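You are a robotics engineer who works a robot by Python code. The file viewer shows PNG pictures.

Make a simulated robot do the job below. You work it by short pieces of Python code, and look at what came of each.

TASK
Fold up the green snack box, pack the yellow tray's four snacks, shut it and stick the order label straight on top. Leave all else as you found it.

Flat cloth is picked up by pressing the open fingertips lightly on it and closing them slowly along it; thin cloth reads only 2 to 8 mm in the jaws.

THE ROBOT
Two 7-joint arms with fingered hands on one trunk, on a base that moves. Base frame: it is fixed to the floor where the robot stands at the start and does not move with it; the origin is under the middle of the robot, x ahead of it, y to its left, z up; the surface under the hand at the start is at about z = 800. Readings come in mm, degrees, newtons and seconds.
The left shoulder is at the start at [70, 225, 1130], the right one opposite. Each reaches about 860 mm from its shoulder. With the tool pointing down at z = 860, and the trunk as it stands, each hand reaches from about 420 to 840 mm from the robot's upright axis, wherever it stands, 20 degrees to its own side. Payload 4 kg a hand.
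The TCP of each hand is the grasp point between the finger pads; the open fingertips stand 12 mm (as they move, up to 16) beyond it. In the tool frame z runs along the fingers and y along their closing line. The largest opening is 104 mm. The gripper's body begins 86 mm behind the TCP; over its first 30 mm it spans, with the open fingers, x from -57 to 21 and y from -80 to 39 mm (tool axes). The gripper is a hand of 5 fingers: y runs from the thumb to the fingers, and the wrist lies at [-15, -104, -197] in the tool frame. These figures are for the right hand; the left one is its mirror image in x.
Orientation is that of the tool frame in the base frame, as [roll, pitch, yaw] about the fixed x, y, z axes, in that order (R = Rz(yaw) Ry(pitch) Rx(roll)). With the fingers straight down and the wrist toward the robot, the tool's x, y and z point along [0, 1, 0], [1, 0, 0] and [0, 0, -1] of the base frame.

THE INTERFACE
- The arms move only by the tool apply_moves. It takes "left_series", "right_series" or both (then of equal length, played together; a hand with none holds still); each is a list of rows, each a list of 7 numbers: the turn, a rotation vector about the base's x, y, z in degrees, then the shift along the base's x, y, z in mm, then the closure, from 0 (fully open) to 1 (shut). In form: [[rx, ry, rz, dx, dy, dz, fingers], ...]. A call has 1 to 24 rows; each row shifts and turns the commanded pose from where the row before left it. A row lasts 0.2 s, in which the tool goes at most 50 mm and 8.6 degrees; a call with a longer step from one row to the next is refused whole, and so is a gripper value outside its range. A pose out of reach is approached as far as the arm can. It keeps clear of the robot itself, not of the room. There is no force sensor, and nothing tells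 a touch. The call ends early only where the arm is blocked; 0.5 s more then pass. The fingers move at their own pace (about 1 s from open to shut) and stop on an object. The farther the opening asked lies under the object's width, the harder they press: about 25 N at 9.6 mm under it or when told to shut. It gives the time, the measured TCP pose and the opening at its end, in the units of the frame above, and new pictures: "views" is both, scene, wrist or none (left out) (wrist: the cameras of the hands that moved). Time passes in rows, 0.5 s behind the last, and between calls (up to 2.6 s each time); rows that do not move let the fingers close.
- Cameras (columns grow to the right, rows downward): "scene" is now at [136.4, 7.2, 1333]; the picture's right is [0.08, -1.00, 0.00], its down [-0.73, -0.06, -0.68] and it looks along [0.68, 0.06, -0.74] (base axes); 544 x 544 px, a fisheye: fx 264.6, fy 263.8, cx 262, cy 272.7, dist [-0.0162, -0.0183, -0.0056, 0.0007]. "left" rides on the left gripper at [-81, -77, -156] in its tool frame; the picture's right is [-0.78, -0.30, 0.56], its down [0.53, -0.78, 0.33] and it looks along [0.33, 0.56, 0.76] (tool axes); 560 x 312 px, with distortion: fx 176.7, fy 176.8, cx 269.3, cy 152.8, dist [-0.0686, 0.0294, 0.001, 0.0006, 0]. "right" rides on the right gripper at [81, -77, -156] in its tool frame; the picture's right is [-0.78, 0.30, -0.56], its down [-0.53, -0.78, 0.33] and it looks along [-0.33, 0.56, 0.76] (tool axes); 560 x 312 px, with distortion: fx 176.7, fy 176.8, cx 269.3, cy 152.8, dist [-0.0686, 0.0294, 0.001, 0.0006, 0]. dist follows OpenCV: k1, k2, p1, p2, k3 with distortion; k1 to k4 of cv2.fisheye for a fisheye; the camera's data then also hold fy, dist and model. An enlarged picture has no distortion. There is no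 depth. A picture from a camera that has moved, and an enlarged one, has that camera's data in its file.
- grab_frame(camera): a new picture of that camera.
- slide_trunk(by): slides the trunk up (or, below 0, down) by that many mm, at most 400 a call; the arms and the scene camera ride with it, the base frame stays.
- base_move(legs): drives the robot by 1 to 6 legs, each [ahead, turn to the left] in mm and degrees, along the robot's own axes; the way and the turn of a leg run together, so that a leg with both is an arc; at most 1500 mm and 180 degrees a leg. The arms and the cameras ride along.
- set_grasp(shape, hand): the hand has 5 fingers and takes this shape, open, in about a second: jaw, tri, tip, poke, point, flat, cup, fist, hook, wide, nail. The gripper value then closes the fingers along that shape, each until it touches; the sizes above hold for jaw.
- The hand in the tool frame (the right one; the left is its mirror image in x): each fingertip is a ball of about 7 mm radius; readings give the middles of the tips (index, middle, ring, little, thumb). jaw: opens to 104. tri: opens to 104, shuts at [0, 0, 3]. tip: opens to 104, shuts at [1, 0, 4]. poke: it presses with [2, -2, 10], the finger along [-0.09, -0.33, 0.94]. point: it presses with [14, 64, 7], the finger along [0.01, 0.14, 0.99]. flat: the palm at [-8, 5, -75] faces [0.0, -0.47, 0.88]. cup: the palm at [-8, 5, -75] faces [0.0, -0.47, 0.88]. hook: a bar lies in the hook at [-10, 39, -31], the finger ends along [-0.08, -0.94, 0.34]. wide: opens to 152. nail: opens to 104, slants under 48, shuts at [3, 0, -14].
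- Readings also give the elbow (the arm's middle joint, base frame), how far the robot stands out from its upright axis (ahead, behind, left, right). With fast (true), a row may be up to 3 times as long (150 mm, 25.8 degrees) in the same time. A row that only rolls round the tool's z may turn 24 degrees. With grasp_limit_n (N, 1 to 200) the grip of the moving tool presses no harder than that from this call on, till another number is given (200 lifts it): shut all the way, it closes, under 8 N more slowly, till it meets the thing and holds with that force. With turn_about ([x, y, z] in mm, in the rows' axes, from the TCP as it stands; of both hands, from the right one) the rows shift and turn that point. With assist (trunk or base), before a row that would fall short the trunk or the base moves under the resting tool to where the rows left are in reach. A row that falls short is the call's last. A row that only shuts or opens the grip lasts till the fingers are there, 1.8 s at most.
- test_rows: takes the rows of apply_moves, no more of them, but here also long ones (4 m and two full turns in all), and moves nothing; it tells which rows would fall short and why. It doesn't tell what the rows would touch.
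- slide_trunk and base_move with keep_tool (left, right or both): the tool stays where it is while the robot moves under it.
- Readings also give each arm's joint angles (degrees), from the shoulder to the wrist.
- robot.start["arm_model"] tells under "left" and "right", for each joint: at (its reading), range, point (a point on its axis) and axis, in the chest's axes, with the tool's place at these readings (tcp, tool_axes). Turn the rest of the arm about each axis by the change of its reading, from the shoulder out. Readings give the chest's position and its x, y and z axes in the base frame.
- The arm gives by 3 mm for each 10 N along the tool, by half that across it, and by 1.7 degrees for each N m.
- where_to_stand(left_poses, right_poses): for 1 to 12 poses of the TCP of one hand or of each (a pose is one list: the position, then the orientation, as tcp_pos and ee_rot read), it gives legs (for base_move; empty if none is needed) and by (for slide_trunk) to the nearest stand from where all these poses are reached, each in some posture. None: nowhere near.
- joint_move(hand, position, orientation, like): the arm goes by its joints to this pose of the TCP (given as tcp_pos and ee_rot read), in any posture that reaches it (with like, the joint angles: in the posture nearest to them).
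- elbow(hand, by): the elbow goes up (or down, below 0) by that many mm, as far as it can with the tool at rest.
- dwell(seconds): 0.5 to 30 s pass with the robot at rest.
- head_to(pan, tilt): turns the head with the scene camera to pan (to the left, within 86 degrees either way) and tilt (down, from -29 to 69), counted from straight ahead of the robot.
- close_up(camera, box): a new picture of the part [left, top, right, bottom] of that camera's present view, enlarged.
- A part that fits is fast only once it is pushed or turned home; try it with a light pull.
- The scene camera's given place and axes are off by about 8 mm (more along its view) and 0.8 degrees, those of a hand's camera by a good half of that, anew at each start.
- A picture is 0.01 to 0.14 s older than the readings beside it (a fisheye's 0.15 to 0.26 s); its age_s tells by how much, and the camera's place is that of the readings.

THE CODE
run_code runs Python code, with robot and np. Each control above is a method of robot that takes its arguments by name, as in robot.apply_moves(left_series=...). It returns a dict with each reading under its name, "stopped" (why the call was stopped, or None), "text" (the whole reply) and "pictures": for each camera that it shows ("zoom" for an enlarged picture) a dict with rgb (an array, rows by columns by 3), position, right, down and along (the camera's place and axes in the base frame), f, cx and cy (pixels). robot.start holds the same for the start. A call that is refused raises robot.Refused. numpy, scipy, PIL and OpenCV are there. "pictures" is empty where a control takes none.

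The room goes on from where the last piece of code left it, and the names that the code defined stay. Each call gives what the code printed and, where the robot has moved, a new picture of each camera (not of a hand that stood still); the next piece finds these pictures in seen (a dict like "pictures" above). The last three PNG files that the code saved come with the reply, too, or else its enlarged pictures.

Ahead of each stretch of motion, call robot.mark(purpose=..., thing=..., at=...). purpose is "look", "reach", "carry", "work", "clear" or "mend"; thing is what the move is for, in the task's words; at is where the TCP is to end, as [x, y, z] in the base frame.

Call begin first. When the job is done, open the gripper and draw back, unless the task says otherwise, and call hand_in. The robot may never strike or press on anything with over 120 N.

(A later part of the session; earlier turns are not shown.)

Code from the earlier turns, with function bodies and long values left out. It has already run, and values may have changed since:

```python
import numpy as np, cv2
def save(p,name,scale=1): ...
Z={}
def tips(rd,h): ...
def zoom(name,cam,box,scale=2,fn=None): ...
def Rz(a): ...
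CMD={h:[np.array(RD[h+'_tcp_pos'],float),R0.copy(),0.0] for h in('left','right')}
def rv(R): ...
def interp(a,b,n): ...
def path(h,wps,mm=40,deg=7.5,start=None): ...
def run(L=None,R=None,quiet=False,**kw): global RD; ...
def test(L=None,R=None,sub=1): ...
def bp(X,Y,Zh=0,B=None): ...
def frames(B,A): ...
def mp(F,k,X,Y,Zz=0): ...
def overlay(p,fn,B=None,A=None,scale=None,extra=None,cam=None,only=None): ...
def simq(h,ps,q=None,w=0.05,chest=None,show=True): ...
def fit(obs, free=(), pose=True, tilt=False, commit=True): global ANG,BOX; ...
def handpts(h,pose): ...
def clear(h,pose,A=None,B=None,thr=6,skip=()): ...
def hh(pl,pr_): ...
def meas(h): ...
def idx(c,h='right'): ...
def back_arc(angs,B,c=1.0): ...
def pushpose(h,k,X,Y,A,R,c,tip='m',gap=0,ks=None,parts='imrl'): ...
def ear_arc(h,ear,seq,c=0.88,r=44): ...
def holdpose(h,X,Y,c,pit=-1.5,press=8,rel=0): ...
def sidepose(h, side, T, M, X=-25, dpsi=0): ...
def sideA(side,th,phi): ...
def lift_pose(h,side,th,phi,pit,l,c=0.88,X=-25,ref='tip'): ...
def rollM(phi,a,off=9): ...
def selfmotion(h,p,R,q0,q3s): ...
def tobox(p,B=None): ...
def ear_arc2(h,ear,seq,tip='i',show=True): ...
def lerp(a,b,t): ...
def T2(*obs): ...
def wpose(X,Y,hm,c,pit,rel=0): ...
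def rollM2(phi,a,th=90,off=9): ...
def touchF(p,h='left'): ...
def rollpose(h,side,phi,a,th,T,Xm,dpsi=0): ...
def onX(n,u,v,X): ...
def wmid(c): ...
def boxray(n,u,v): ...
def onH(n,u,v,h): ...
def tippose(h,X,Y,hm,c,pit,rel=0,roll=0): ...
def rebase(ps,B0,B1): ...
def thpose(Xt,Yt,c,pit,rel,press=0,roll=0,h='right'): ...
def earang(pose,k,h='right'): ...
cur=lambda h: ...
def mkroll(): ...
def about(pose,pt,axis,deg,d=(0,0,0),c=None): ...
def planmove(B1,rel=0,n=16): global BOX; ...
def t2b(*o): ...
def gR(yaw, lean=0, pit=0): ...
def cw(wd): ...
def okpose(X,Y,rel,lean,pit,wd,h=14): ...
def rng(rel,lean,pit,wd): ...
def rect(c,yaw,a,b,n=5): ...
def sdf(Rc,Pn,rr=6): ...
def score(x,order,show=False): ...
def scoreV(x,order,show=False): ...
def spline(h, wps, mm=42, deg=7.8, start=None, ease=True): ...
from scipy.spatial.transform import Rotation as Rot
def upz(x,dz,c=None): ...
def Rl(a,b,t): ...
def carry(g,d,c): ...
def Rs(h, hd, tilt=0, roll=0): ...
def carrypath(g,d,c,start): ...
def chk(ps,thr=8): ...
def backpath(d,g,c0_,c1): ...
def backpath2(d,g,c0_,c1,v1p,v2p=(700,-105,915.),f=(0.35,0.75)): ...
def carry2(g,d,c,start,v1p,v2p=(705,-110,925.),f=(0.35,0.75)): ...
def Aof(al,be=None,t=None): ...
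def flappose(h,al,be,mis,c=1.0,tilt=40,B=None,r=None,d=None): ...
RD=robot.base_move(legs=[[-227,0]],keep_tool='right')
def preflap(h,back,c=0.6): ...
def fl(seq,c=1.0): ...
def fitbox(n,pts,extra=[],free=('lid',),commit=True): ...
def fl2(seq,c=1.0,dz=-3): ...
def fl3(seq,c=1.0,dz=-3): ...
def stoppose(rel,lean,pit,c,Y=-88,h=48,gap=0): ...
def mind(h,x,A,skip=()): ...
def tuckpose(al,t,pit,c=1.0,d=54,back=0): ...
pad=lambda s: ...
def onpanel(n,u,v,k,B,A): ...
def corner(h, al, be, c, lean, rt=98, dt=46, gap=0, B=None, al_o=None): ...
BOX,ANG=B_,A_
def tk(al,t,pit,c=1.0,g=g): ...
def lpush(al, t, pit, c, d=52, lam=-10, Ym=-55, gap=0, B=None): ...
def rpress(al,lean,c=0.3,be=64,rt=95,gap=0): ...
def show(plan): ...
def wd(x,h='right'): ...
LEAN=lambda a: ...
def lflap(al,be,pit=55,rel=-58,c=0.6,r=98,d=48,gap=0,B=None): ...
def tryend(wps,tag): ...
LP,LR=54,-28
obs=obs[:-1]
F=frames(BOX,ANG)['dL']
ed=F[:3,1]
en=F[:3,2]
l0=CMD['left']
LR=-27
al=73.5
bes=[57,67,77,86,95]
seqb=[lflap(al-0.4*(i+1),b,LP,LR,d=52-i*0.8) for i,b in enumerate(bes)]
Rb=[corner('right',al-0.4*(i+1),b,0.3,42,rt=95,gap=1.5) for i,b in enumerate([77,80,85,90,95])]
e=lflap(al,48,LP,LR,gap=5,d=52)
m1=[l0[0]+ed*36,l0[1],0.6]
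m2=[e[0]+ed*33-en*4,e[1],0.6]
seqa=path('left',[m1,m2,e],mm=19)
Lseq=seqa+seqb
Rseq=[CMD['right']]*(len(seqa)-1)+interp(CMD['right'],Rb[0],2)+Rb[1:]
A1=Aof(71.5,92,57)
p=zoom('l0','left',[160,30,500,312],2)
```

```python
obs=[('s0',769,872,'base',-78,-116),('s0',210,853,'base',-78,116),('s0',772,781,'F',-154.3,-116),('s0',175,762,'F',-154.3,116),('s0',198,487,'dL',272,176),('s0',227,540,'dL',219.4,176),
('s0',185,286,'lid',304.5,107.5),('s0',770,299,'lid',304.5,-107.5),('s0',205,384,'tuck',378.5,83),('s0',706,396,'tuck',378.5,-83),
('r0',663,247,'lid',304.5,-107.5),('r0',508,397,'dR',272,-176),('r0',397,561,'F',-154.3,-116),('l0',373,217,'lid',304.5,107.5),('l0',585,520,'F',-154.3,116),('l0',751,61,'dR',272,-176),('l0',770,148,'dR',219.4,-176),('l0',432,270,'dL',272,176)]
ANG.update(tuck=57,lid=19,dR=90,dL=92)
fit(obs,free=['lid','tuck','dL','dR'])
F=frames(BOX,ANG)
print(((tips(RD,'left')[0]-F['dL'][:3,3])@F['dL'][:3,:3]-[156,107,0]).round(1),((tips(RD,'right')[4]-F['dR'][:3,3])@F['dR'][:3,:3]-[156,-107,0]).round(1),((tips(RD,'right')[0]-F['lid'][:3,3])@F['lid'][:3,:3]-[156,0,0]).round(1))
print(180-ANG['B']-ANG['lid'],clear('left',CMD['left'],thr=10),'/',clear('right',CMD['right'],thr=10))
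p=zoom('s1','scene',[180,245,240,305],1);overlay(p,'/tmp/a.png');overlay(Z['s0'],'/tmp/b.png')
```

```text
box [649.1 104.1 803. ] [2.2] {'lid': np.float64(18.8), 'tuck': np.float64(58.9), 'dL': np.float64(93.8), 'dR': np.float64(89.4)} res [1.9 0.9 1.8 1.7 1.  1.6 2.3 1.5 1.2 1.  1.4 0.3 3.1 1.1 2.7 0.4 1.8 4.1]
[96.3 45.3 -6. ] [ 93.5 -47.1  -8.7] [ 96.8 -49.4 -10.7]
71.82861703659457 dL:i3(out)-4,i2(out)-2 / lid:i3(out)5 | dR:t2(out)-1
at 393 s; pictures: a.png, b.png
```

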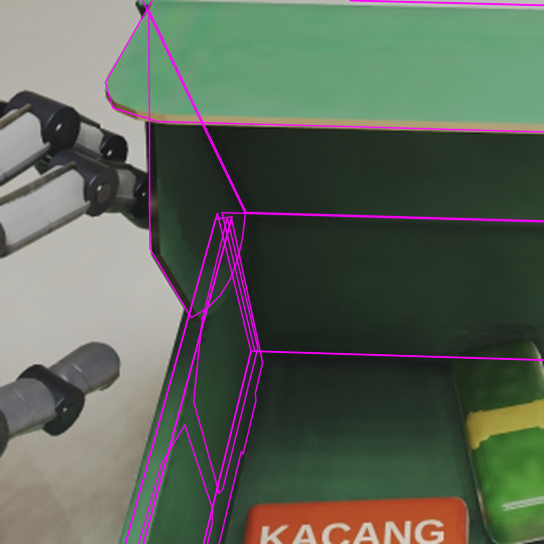

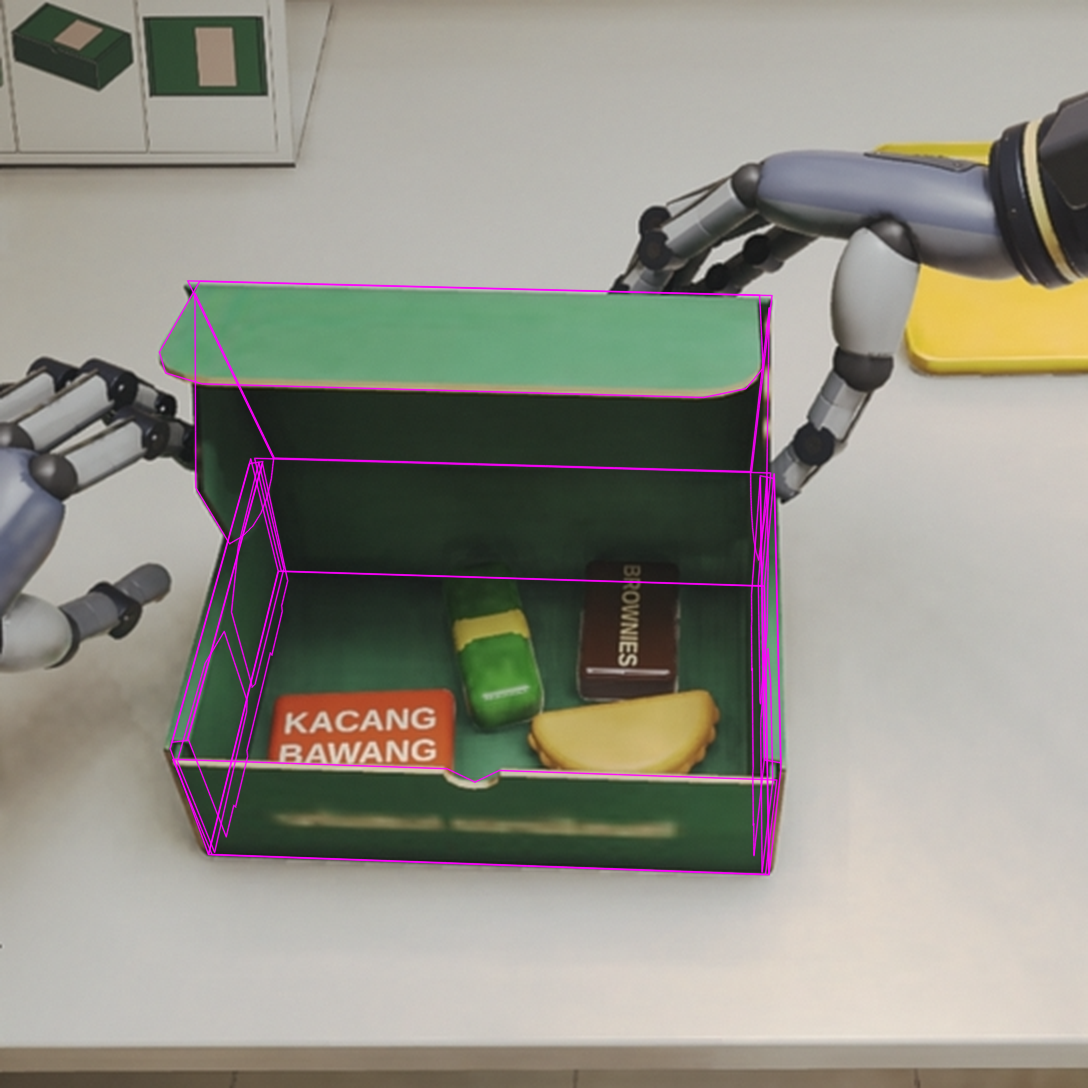

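```python
als=np.linspace(71.8,42,9)[1:]
Lseq=[lflap(a,97,LP-2*(72-a)/30,LR,r=np.interp(a,[42,72],[91,96]),d=46) for a in als]
Rseq=[corner('right',a,np.interp(a,[60,72],[94,91]),0.3,np.interp(a,[42,72],[26,42]),rt=np.interp(a,[42,72],[89,94]),gap=np.interp(a,[64,72],[0,2])) for a in als]
for a,l,r in list(zip(als,Lseq,Rseq))[::7]: print(a.round(),(l[0]-CMD['left'][0]).round(),(r[0]-CMD['right'][0]).round(),clear('left',l,Aof(a,96,58),thr=8),'/',clear('right',r,Aof(a,94,58),thr=8))
r=test(L=Lseq,R=Rseq)
if 'every row' in r['text']:
    robot.mark(purpose='work',thing='green snack box lid',at=[float(v) for v in Rseq[-1][0]])
    run(L=Lseq,R=Rseq)
    A1=Aof(42,93,58)
    p=zoom('s0','scene',[170,200,330,360],2);overlay(p,'/tmp/a.png',A=A1)
    p=zoom('r0','right',[130,60,350,312],2);overlay(p,'/tmp/b.png',A=A1)
    p=zoom('l0','left',[160,30,500,312],2);overlay(p,'/tmp/c.png',A=A1)
```

```text
68.0 [-6.  1. -6.] [-8.  1. -4.] dL:i3(out)-1,i2(out)1 / lid:i3(out)2 | dR:t2(out)2
42.0 [-26.   1. -50.] [-36.   2. -38.] eFL:t2(out)8 | SL:t2(out)5 | dL:i3(out)-1,i2(out)-0,i1(out)5 / lid:i3(out)1,m3(out)6 | dR:t2(out)0
every row is in reach
left fingertips at the last pose, as now bent (base frame): [[624.0, 216.0, 907.0], [631.0, 230.0, 908.0], [637.0, 246.0, 910.0], [635.0, 264.0, 919.0], [594.0, 235.0, 863.0]]
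right fingertips at the last pose, as now bent (base frame): [[664.0, 59.0, 949.0], [679.0, 54.0, 944.0], [695.0, 48.0, 941.0], [710.0, 37.0, 946.0], [632.0, -10.0, 904.0]]
left tcp [608.6 231.7 889.2] err [-0.8  4.3  1.8] rot err [ 0.1 -0.   0. ] w 41.4 elbow [213.0, 518.0, 1069.6] q [19.5, 65.5, -60.4, 109.1, -86.4, -30.7, 142.8]
right tcp [652.5  21.9 931. ] err [-1.5  0.8  1.7] rot err [ 0.   0.1 -0.1] w 77.0 elbow [380.6, -342.3, 1010.2] q [47.1, 23.7, -49.0, 74.6, 108.4, -52.2, -44.2]
at 395 s; pictures: scene, right, left, a.png, b.png, c.png
```

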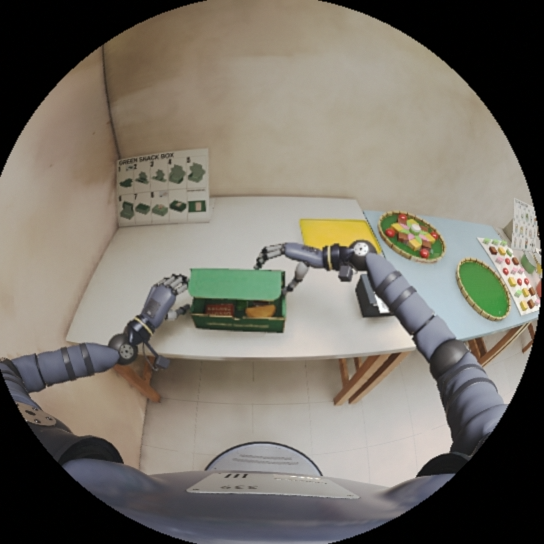

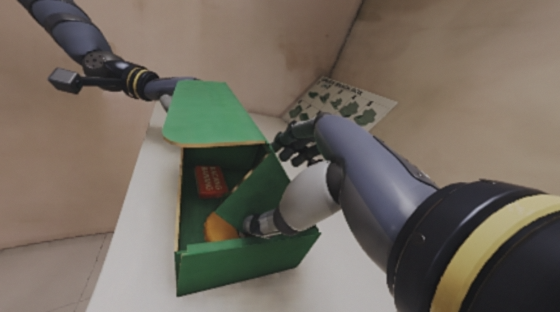

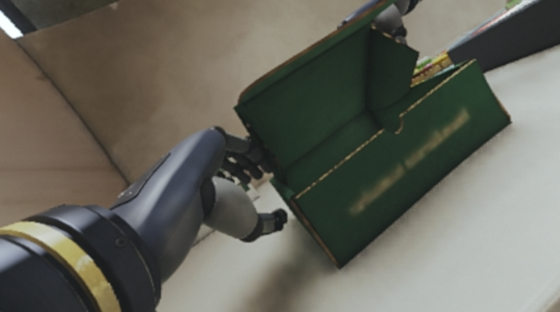

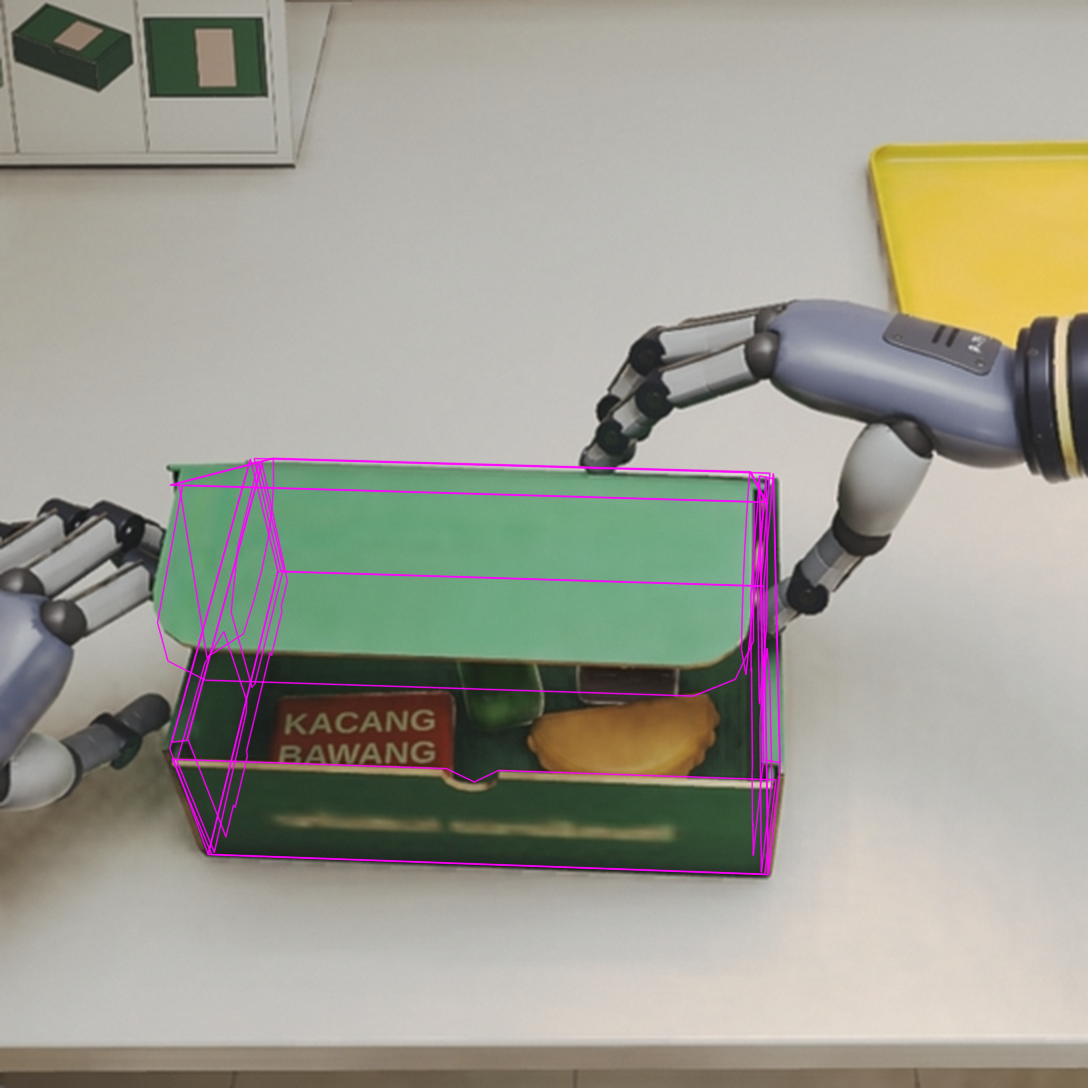

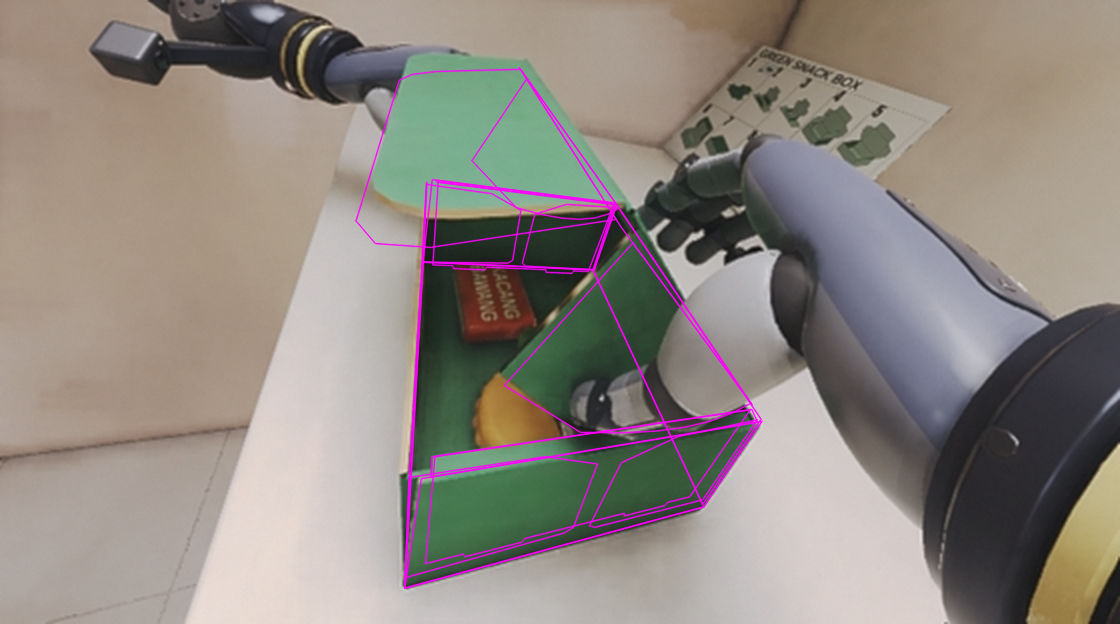

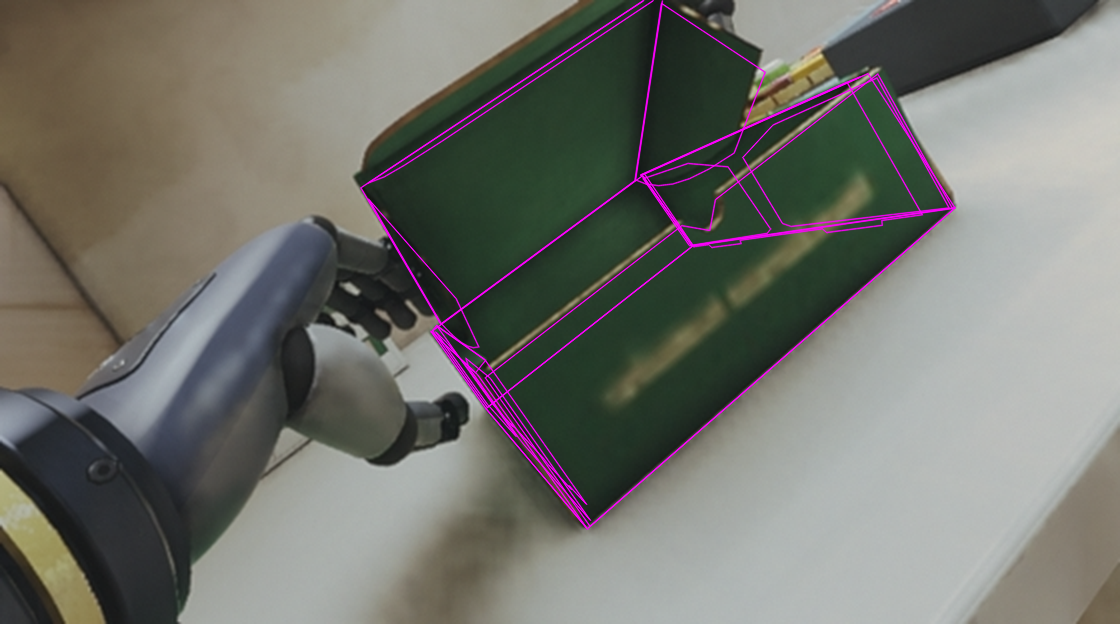

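```python
obs=[('s0',769,877,'base',-78,-116),('s0',210,854,'base',-78,116),('s0',772,783,'F',-154.3,-116),('s0',175,762,'F',-154.3,116),
('s0',167,467,'lid',304.5,107.5),('s0',776,479,'lid',304.5,-107.5),('s0',197,649,'tuck',378.5,83),('s0',690,666,'tuck',378.5,-83),
('r0',636,207,'lid',304.5,-107.5),('r0',527,60,'lid',304.5,107.5),('r0',499,370,'dR',272,-176),('r0',401,474,'F',-154.3,-116),('l0',353,177,'lid',304.5,107.5),('l0',488,368,'F',-154.3,116),('l0',762,50,'dR',272,-176),('l0',441,296,'dL',272,176),('l0',587,527,'base',-78,116)]
ANG.update(tuck=57,lid=45,dR=90,dL=92)
fit(obs,free=['lid','tuck','dL','dR'])
F=frames(BOX,ANG)
print(((tips(RD,'left')[0]-F['dL'][:3,3])@F['dL'][:3,:3]-[156,107,0]).round(1),((tips(RD,'right')[4]-F['dR'][:3,3])@F['dR'][:3,:3]-[156,-107,0]).round(1),((tips(RD,'right')[0]-F['lid'][:3,3])@F['lid'][:3,:3]-[156,0,0]).round(1))
print(180-ANG['B']-ANG['lid'],clear('left',CMD['left'],thr=10),'/',clear('right',CMD['right'],thr=10))
p=zoom('l1','left',[250,110,350,220],2);save(p,'/tmp/a.png',2)
p=zoom('r1','right',[180,170,320,280],2);save(p,'/tmp/b.png',2)
p=zoom('l2','left',[350,20,480,130],2);save(p,'/tmp/c.png',2)
```

```text
box [647.2 103.8 803. ] [1.8] {'lid': np.float64(45.3), 'tuck': np.float64(55.5), 'dL': np.float64(89.4), 'dR': np.float64(90.8)} res [2.6 1.1 1.4 1.9 1.8 3.3 0.4 1.  0.9 0.6 3.5 2.5 1.7 4.5 4.9 2.9 2. ]
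[88.9 52.1 -7. ] [ 85.2 -51.2  -6.2] [ 93.5 -44.1  -6.7]
45.37782601373538 eFL:t2(out)8 | SL:t2(out)5 | dL:i3(out)-6,i2(out)-4,i1(out)2,m3(out)9 / lid:i3(out)-3,m3(out)3 | dR:t2(out)-2
at 395 s; pictures: a.png, b.png, c.png
```

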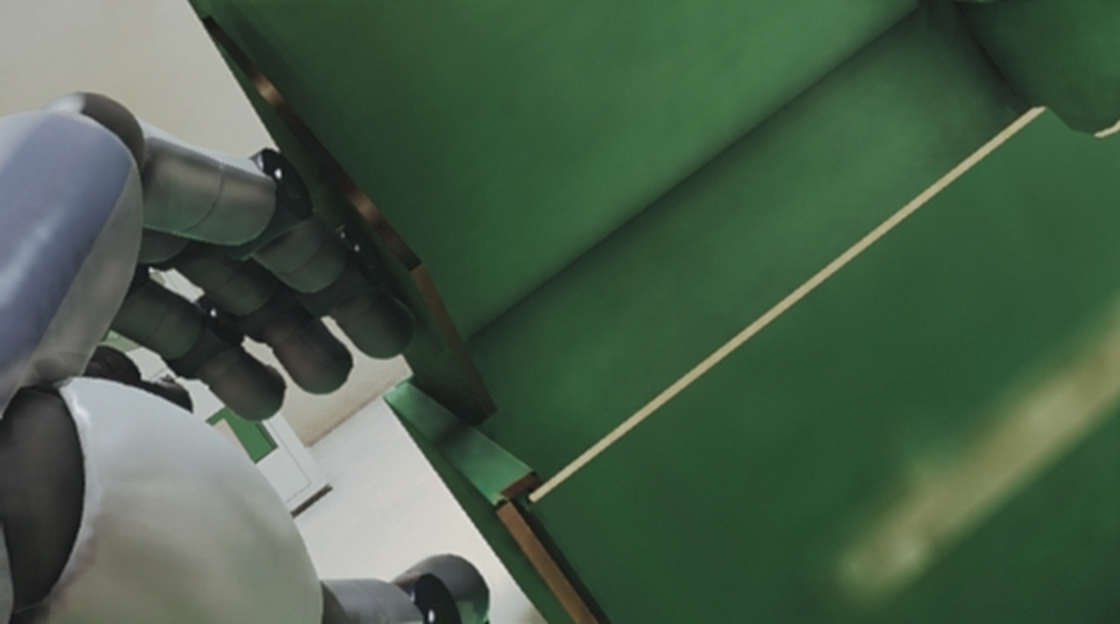

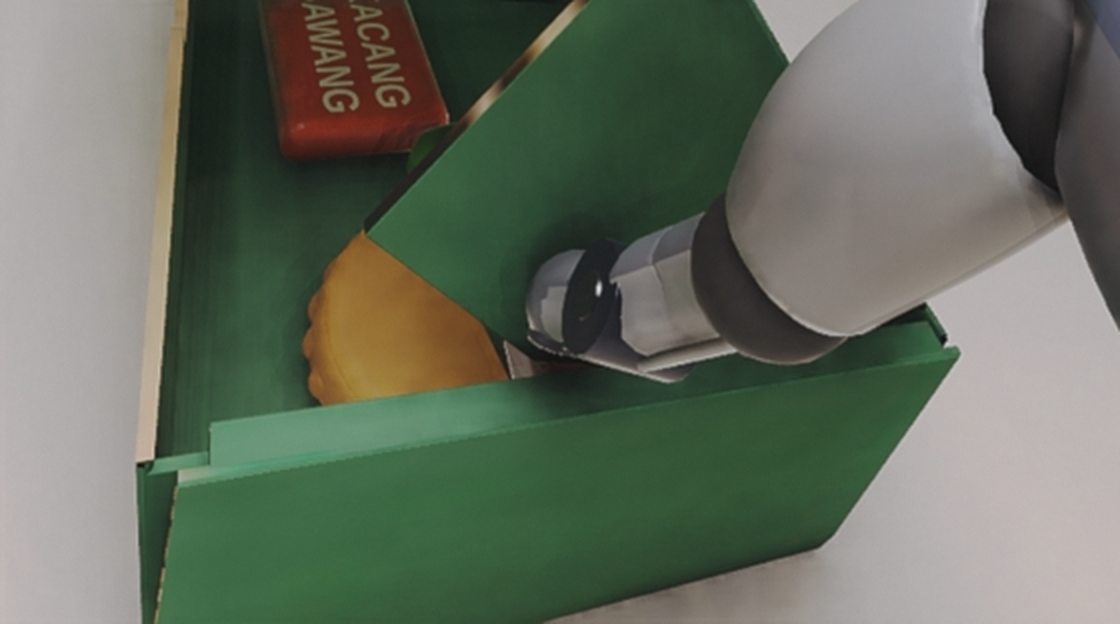

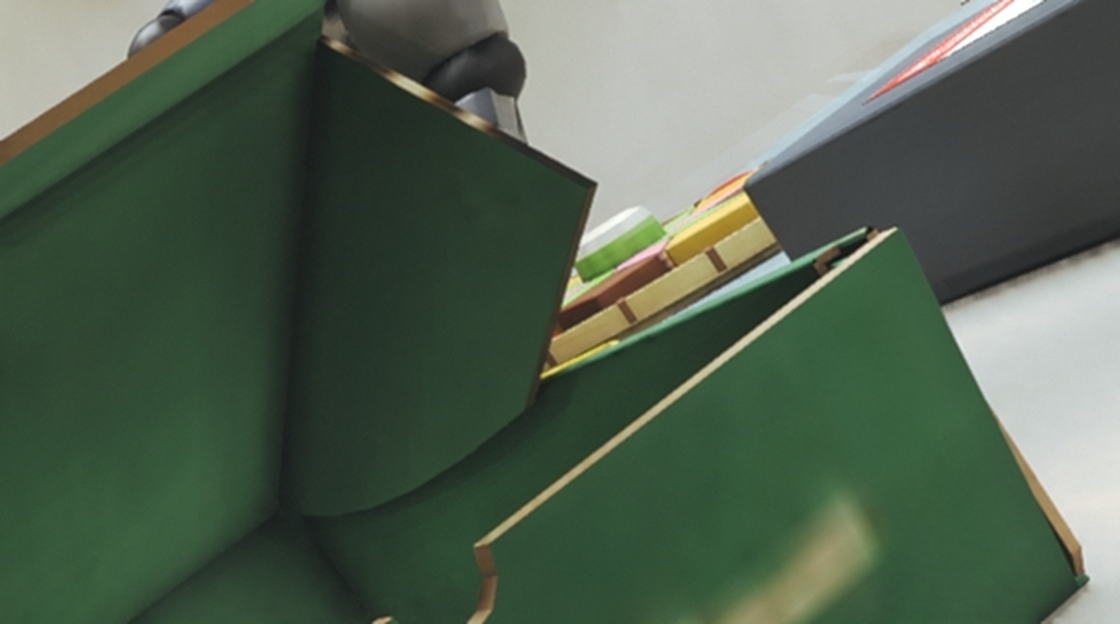

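```python
def rp2(al,psi,lean,c,r=94,Y=-44,gap=0,B=None):
    B=B or BOX;F=frames(B,Aof(al))['lid'];Lr=F[:3,:3];u,e,n=Lr[:,0],Lr[:,1],-Lr[:,2];ps=np.radians(psi)
    y=np.cos(ps)*n+np.sin(ps)*e;z0=np.cos(ps)*e-np.sin(ps)*n;z=np.cos(np.radians(lean))*z0-np.sin(np.radians(lean))*u
    R=np.stack([np.cross(y,z),y,z],1)
    N,Q,rr=handpts('right',[np.zeros(3),R,c]);m=np.array([x in('i3','m3','r3') for x in N]);Qt=Q@Lr
    ti=(R@np.array([6,7+52*(1-c),3.5]))@Lr
    loc=np.array([156+r-ti[0],Y-ti[1],-0.3-gap-(Qt[m,2]+rr[m]).max()])
    return [F[:3,3]+Lr@loc,R,c]
Rc=CMD['right'];F=frames(BOX,ANG)['lid'];yl=Rc[1][:,1]@F[:3,:3];psi0=np.degrees(np.arctan2(yl[1],-yl[2]));print(psi0,yl)
x=rp2(45.4,psi0,23,0.3);print((x[0]-Rc[0]).round(1),rv(x[1]@Rc[1].T).round(1))
hp=mp(frames(BOX,ANG),'lid',156,0);ax=Rz(BOX[1])[:,1]
def swing(x,da): Rr=Rot.from_rotvec(-np.radians(da)*ax).as_matrix();return [hp+Rr@(x[0]-hp),Rr@x[1],x[2]]
l0=CMD['left'];ti=l0[0]+l0[1]@[-6,27.8,3.5]
la=[l0[0]+(swing([ti,l0[1],0],5)[0]-ti)+[0,0,2],l0[1],0.6];ra=rp2(40,psi0,22,0.3,Y=-43,gap=-1)
print(clear('left',la,Aof(40,90,56),thr=8),'/',clear('right',ra,Aof(40,90,56),thr=8))
rb=rp2(40,70,20,0.18,Y=-43,gap=-1)
for x in interp(ra,rb,4): print(round(wd(x)),clear('right',x,Aof(40,87,56),thr=10))
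YM=-10;LM=-8
e=lpush(40,56,55,0.55,54,LM,YM,gap=7)
w=[[la[0]+Rz(BOX[1])@[-18,20,8],la[1],0.6],[bp(-100,140,122),Rl(la[1],e[1],0.3),0.55],[bp(-140,70,150),Rl(la[1],e[1],0.7),0.55],e]
Lb=spline('left',w,mm=38,deg=7.5,start=la)
for x in Lb: print(tobox(x[0]).round(),clear('left',x,Aof(40,87,56),thr=14),hh(x,rb))
Lc=[lpush(40,t,55,0.55,53,LM,YM) for t in (66,76,86,96,106)]
for x,t in zip(Lc,(66,76,86,96,106)): print(t,tobox(x[0]).round(),clear('left',x,Aof(40,87,t),thr=10),hh(x,rb))
simq('left',[la]+Lb[::2]+Lc[-1:]);simq('right',[ra,rb,rp2(20,70,14,0.18),rp2(0,70,8,0.18)]);
```

```text
47.53972167193042 [ 0.04331061  0.73705327 -0.67444545]
[-1.1  3.1  3.2] [1.  5.6 1.3]
eFL:t2(out)8 | SL:t2(out)5 | dL:i3(out)-5,i2(out)-4,i1(out)1 / lid:i3(out)-2,m3(out)2 | dR:t2(out)-7,t1(out)8
554 lid:i3(out)-2,m3(out)3 | dR:t2(out)-2
565 lid:i3(out)-1,m3(out)4 | dR:t2(out)5
576 lid:i3(out)-2,m3(out)3
587 lid:i3(out)-2,m3(out)3
[-58. 145.  88.] dL:i3(out)12 i3-i3 171
[-85. 143. 109.]  i3-i3 176
[-110.  134.  129.] tuck:i3(in)13 i3-i3 180
[-129.  108.  142.] tuck:i3(out)5,m3(out)11 i3-i3 172
[-139.   76.  149.] tuck:m3(out)12 i3-i3 160
[-138.   42.  151.] tuck:m3(out)13 i3-i3 140
[-129.   10.  152.] tuck:m3(out)11,r3(out)13,i3(out)13 i3-i3 118
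[-113.  -20.  152.] tuck:m3(out)7,r3(out)9,i3(out)9 i3-i3 96
66 [-108.  -20.  136.] tuck:m3(out)0,r3(out)2,i3(out)3,l3(out)10 i3-i3 88
76 [-105.  -20.  128.] tuck:m3(out)0,r3(out)2,i3(out)3 i3-i3 84
86 [-100.  -20.  120.] tuck:m3(out)0,r3(out)2,i3(out)3 i3-i3 78
96 [-94. -20. 113.] tuck:m3(out)0,r3(out)2,i3(out)3 i3-i3 73
106 [-86. -20. 107.] tuck:m3(out)0,r3(out)1,i3(out)3 i3-i3 66
0 [ 19.  65. -61. 108. -87. -31. 143.] 0.0 [ 208.  515. 1064.]
1 [ 17.  70. -61. 112. -88. -35. 146.] 0.0 [ 193.  530. 1090.]
2 [ 12.  76. -63. 128. -73. -48. 128.] 0.1 [ 176.  541. 1115.]
3 [ 10.  65. -65. 137. -65. -60. 107.] 0.1 [ 183.  516. 1058.]
4 [ 13.  46. -68. 135. -62. -68.  90.] 0.0 [210. 449. 975.]
5 [ 16.  36. -68. 120. -64. -66.  94.] 0.0 [232. 406. 946.]
0 [ 47.  22. -48.  72. 111. -55. -47.] 0.0 [ 384. -335. 1005.]
1 [ 62.  15. -56.  55. 107. -75. -49.] 0.1 [ 439. -295. 1069.]
2 [ 55.  21. -56.  70. 101. -64. -55.] 0.0 [ 412. -328. 1040.]
3 [ 49.  24. -56.  78.  96. -55. -66.] 0.0 [ 388. -345. 1016.]
at 395 s; pictures: none, as the robot has not moved
```

```python
ra=swing(Rc,5.4);F=frames(BOX,Aof(40))['lid'];ti=((ra[0]+ra[1]@[6,43.4,3.5]-F[:3,3])@F[:3,:3]);print(ti-[156,0,0])
rb=rp2(40,68,20,0.18,r=ti[0]-156,Y=ti[1],gap=-2.5)
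print(((rb[0]+rb[1]@[6,49.6,3.5]-F[:3,3])@F[:3,:3])-[156,0,0])
w=[[la[0]+Rz(BOX[1])@[-18,20,8],la[1],0.6],[bp(-112,143,124),Rl(la[1],e[1],0.3),0.55],[bp(-148,70,154),Rl(la[1],e[1],0.7),0.55],e]
Lb=spline('left',w,mm=38,deg=7.5,start=la)
print([clear('left',x,Aof(40,87,56),thr=10) for x in Lb])
Lseq=interp(CMD['left'],la,2)+Lb+Lc;Rseq=interp(Rc,ra,2)+interp(ra,rb,4)
r=test(L=Lseq,R=Rseq)
if 'every row' in r['text']:
    robot.mark(purpose='work',thing='green snack box lid and tuck flap',at=[float(v) for v in Lseq[-1][0]])
    run(L=Lseq,R=Rseq)
    A1=Aof(40,87,103)
    p=zoom('s0','scene',[170,200,330,360],2);overlay(p,'/tmp/a.png',A=A1)
    p=zoom('r0','right',[130,60,350,312],2);overlay(p,'/tmp/b.png',A=A1)
    p=zoom('l0','left',[160,60,500,312],2);overlay(p,'/tmp/c.png',A=A1)
```

```text
[ 92.38080599 -46.99358876  -5.53034692]
[ 92.38080599 -47.03067611  -4.98501574]
['', '', '', '', '', '', '', 'tuck:m3(out)7,r3(out)9,i3(out)9']
every row is in reach
left fingertips at the last pose, as now bent (base frame): [[579.0, 76.0, 931.0], [581.0, 93.0, 931.0], [580.0, 109.0, 932.0], [571.0, 127.0, 939.0], [546.0, 81.0, 885.0]]
right fingertips at the last pose, as now bent (base frame): [[656.0, 54.0, 942.0], [672.0, 51.0, 936.0], [688.0, 48.0, 933.0], [705.0, 41.0, 938.0], [643.0, -31.0, 914.0]]
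left tcp [560.8  82.4 912.7] err [-0.7  1.7  2.9] rot err [-0.  -0.3 -0.2] w 45.2 elbow [225.6, 408.6, 941.6] q [14.6, 36.5, -66.4, 121.0, -64.3, -65.0, 93.5]
right tcp [652.5   9.8 932. ] err [-3.7  0.8  1.1] rot err [-0.1 -0.1  0.2] w 87.2 elbow [434.9, -302.7, 1062.1] q [60.6, 16.7, -55.2, 57.9, 107.2, -73.4, -48.4]
at 398 s; pictures: scene, right, left, a.png, b.png, c.png
```

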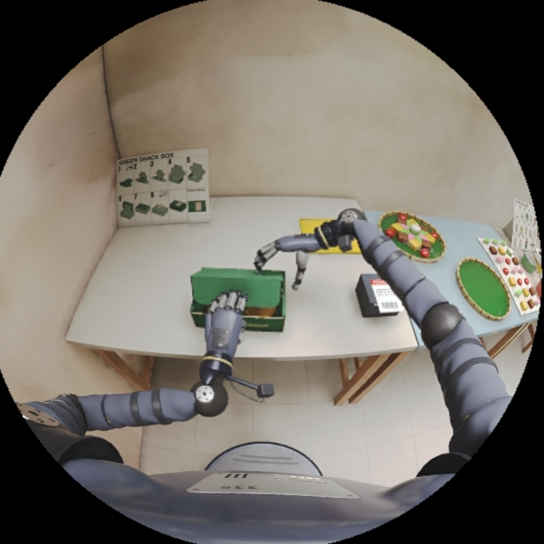

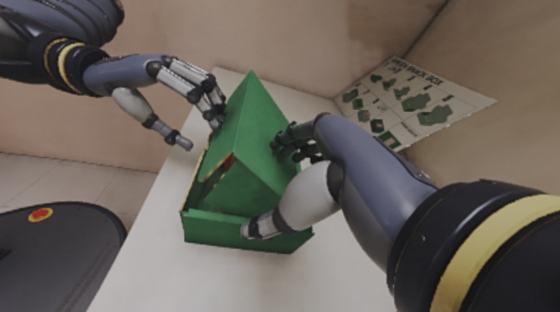

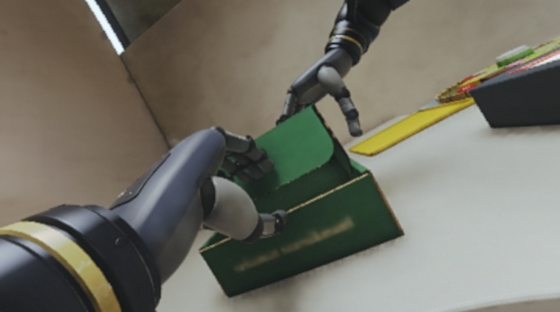

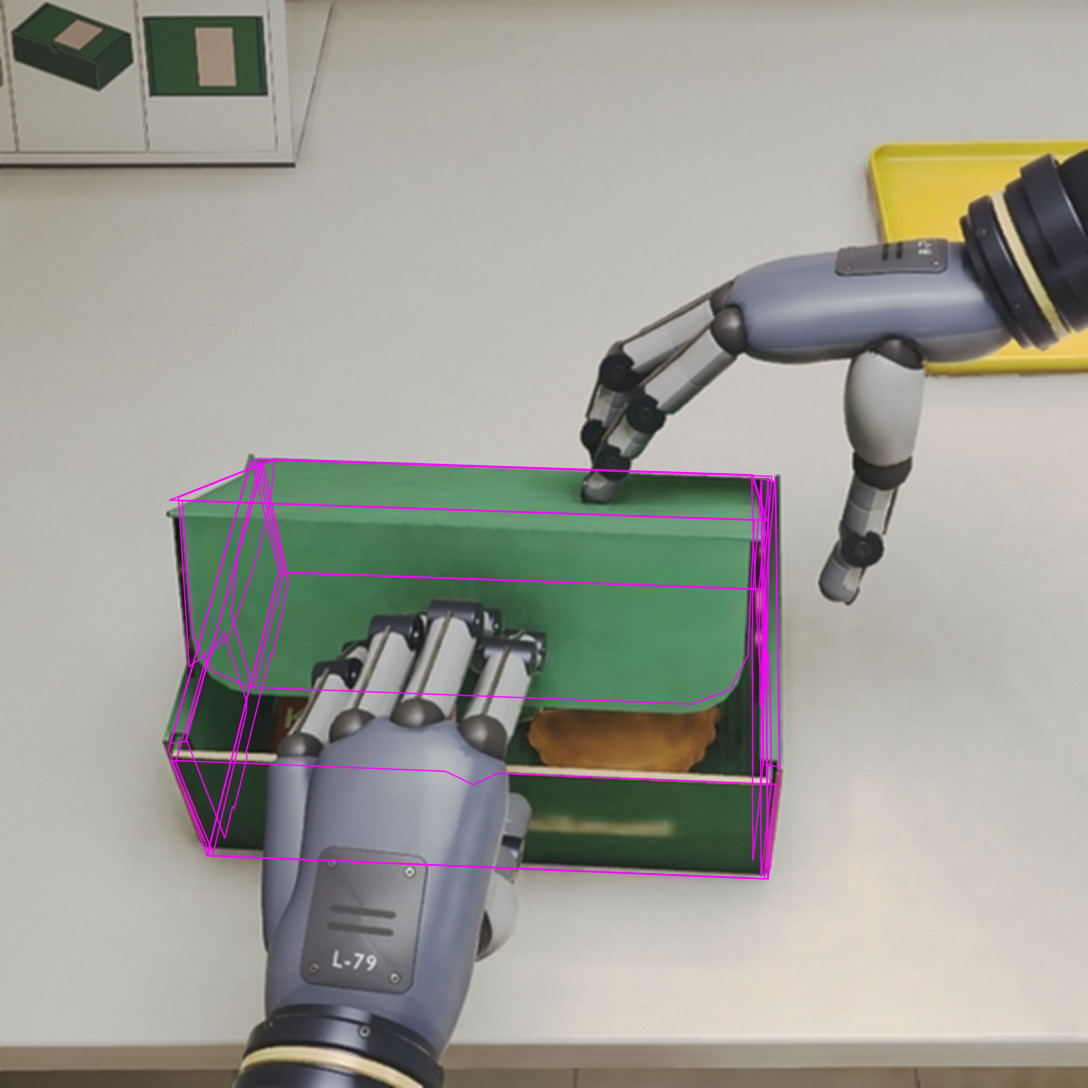

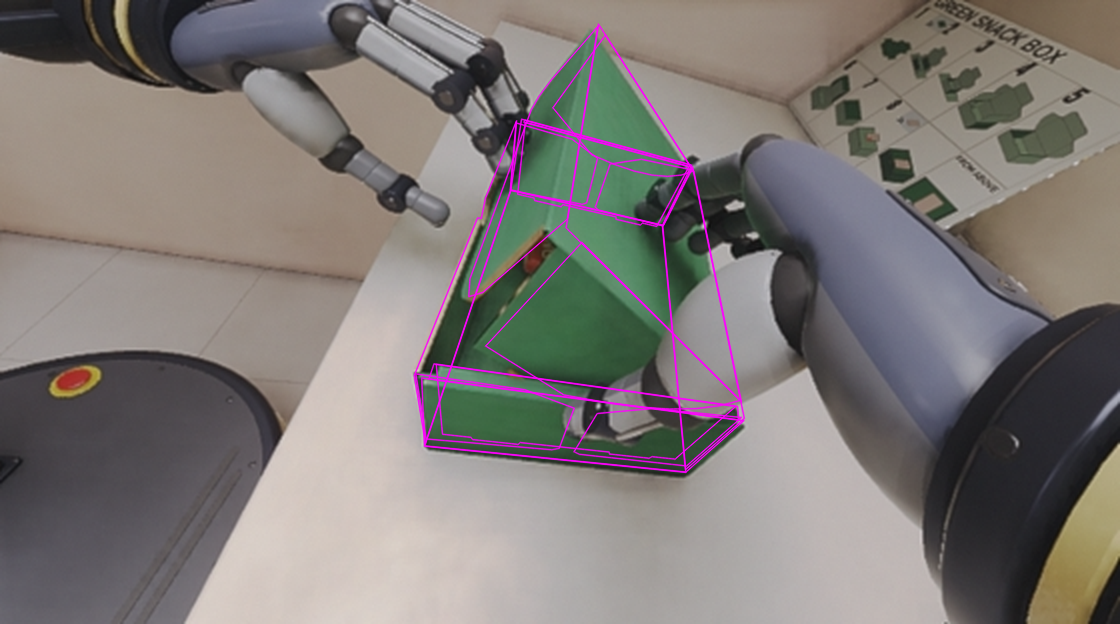

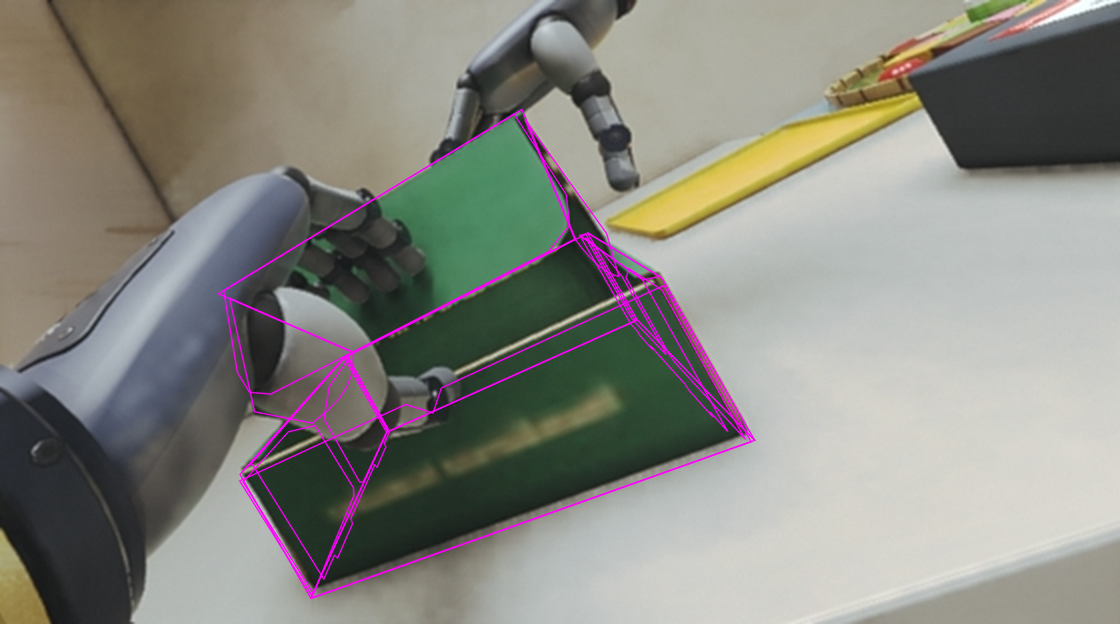

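```python
obs=[('s0',767,874,'base',-78,-116),('s0',210,850,'base',-78,116),('s0',771,780,'F',-154.3,-116),('s0',175,754,'F',-154.3,116),
('s0',168,513,'lid',304.5,107.5),('s0',763,538,'lid',304.5,-107.5),('s0',245,692,'tuck',378.5,83),('s0',688,713,'tuck',378.5,-83),
('r0',557,228,'lid',304.5,-107.5),('r0',594,30,'lid',304.5,107.5),('r0',416,373,'F',-154.3,-116),('r0',427,447,'base',-78,-116),('l0',521,113,'lid',304.5,-107.5),('l0',652,279,'F',-154.3,-116),('l0',246,474,'F',-154.3,116),('l0',313,590,'base',-78,116),('l0',744,435,'base',-78,-116),('l0',552,252,'tuck',378.5,-83)]
ANG.update(tuck=103,lid=52,dR=87,dL=87)
fit(obs,free=['lid','tuck'])
F=frames(BOX,ANG);AL=180-ANG['B']-ANG['lid']
tp=tobox(mp(F,'tuck',378.5,0));print(AL,tp,'radius',np.hypot(tp[0]-78.9,tp[2]-78),'wall top',tobox(mp(F,'F',-154.3,50)))
for t in tips(RD,'left')[:3]: print(((t-F['tuck'][:3,3])@F['tuck'][:3,:3]-[304.5,0,0]).round(1))
print(((tips(RD,'right')[0]-F['lid'][:3,3])@F['lid'][:3,:3]-[156,0,0]).round(1))
overlay(Z['r0'],'/tmp/a.png')
p=zoom('r1','right',[170,140,290,240],2);save(p,'/tmp/b.png',2)
```

```text
box [649.6 104.  803. ] [1.4] {'lid': np.float64(52.7), 'tuck': np.float64(100.4)} res [2.  0.7 0.9 1.7 2.1 2.5 1.8 0.6 2.3 1.9 1.4 3.7 2.7 4.9 3.3 1.6 3.  3.9]
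37.92086774678053 [-72.45438366  -0.         103.63249856] radius 153.50952555068983 wall top [-81.63604956  50.          76.21331343]
[ 46.9 -25.5 -11.6]
[48.3 -9.5 -9. ]
[ 46.1   7.2 -10.2]
[ 96.7 -45.6  -5.3]
at 398 s; pictures: a.png, b.png
```

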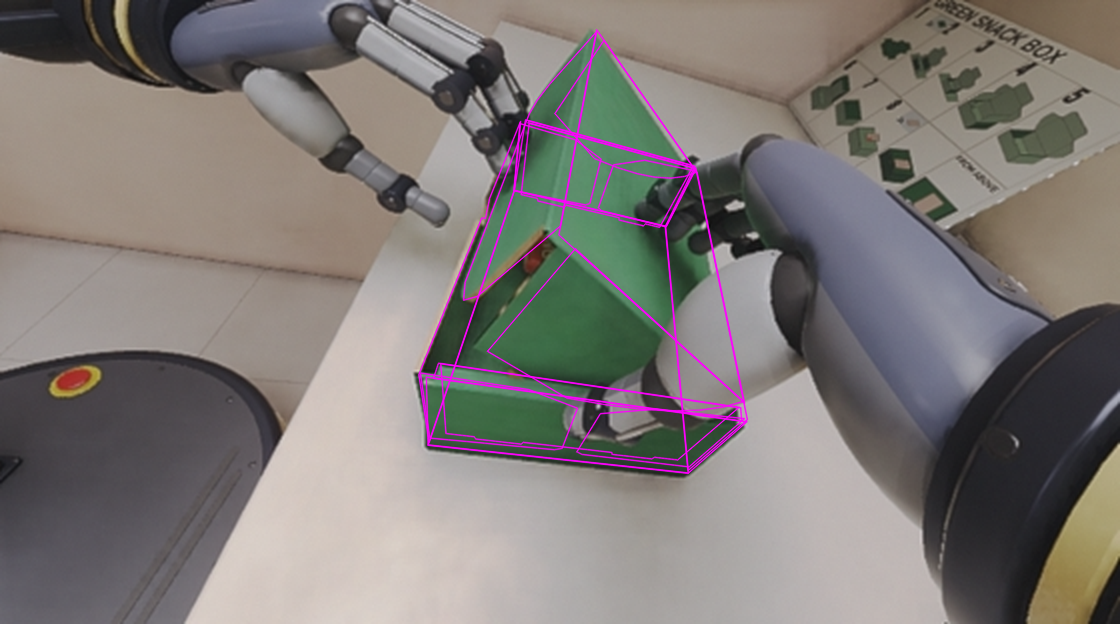

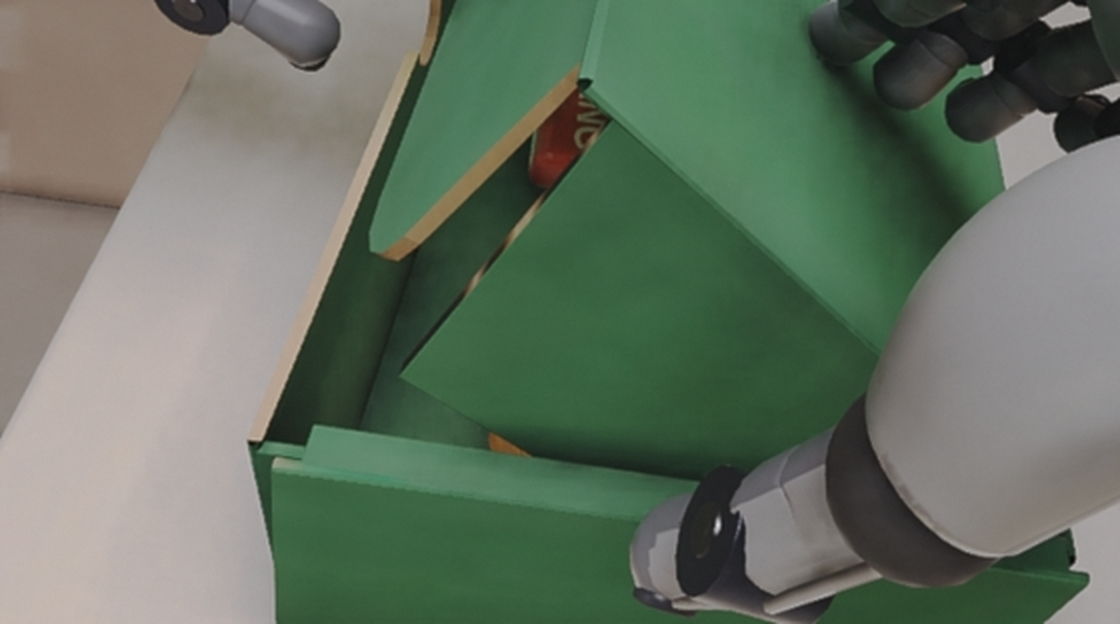

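```python
als=[36,33,30,27,24.5,22]
Lseq=[lpush(a,t,p_,0.55,d,LM,YM) for a,t,p_,d in zip(als,[106,108,108,108,107,106],[55,55,56,57,59,60],[49,48,47,46,44,41])]
Rseq=[rp2(a,68,np.interp(a,[20,40],[14,20]),0.18,r=95,Y=-46,gap=-2) for a in als]
for a,l,r in zip(als,Lseq,Rseq): print(a,(l[0]-CMD['left'][0]).round(),(r[0]-CMD['right'][0]).round(),clear('left',l,Aof(a,87,107),thr=8),'/',clear('right',r,Aof(a,87,107),thr=8),hh(l,r))
r=test(L=Lseq,R=Rseq)
if 'every row' in r['text']:
    robot.mark(purpose='work',thing='green snack box lid and tuck flap',at=[float(v) for v in Lseq[-1][0]])
    run(L=Lseq,R=Rseq)
    A1=Aof(22,87,103)
    p=zoom('s0','scene',[170,200,330,360],2);overlay(p,'/tmp/a.png',A=A1)
    p=zoom('r0','right',[150,100,320,280],2);save(p,'/tmp/b.png',2)
    p=zoom('l0','left',[200,100,440,280],2);save(p,'/tmp/c.png',2)
```

```text
36 [ 0.  1. -6.] [-3.  1. -3.] tuck:m3(out)1,r3(out)2,i3(out)4 / lid:i3(out)-3,m3(out)2 i3-i3 63
33 [  0.   1. -14.] [-6.  1. -8.] tuck:m3(out)-1,r3(out)0,i3(out)2 / lid:i3(out)-3,m3(out)1 i3-i3 61
30 [ -1.   1. -21.] [ -8.   1. -12.] tuck:m3(out)-1,r3(out)0,i3(out)2 / lid:i3(out)-3,m3(out)1 i3-i3 61
27 [ -2.   1. -28.] [ -9.   1. -16.] tuck:m3(out)-1,r3(out)0,i3(out)2 / lid:i3(out)-3,m3(out)1 i3-i3 60
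24.5 [ -2.   1. -33.] [-11.   1. -20.] tuck:m3(out)0,r3(out)1,i3(out)3 / lid:i3(out)-3,m3(out)1 i3-i3 60
22 [ -3.   1. -37.] [-12.   1. -24.] tuck:m3(out)1,r3(out)2,i3(out)3 / lid:i3(out)-3,m3(out)0 i3-i3 59
every row is in reach
left fingertips at the last pose, as now bent (base frame): [[575.0, 77.0, 898.0], [576.0, 93.0, 896.0], [576.0, 110.0, 898.0], [568.0, 127.0, 905.0], [545.0, 82.0, 846.0]]
right fingertips at the last pose, as now bent (base frame): [[641.0, 60.0, 921.0], [658.0, 58.0, 919.0], [675.0, 56.0, 920.0], [692.0, 50.0, 932.0], [636.0, -34.0, 887.0]]
left tcp [555.5  84.4 872.1] err [-2.9  3.  -1. ] rot err [-0.  -0.2 -0.1] w 45.0 elbow [215.5, 401.8, 938.4] q [12.7, 35.4, -69.6, 111.3, -77.8, -64.9, 106.1]
right tcp [643.1  10.3 909.2] err [-1.1  0.3  2.4] rot err [ 0.  -0.1  0. ] w 87.1 elbow [406.8, -330.2, 1037.1] q [54.0, 21.5, -54.3, 70.3, 102.2, -64.2, -54.9]
at 400 s; pictures: scene, right, left, a.png, b.png, c.png
```

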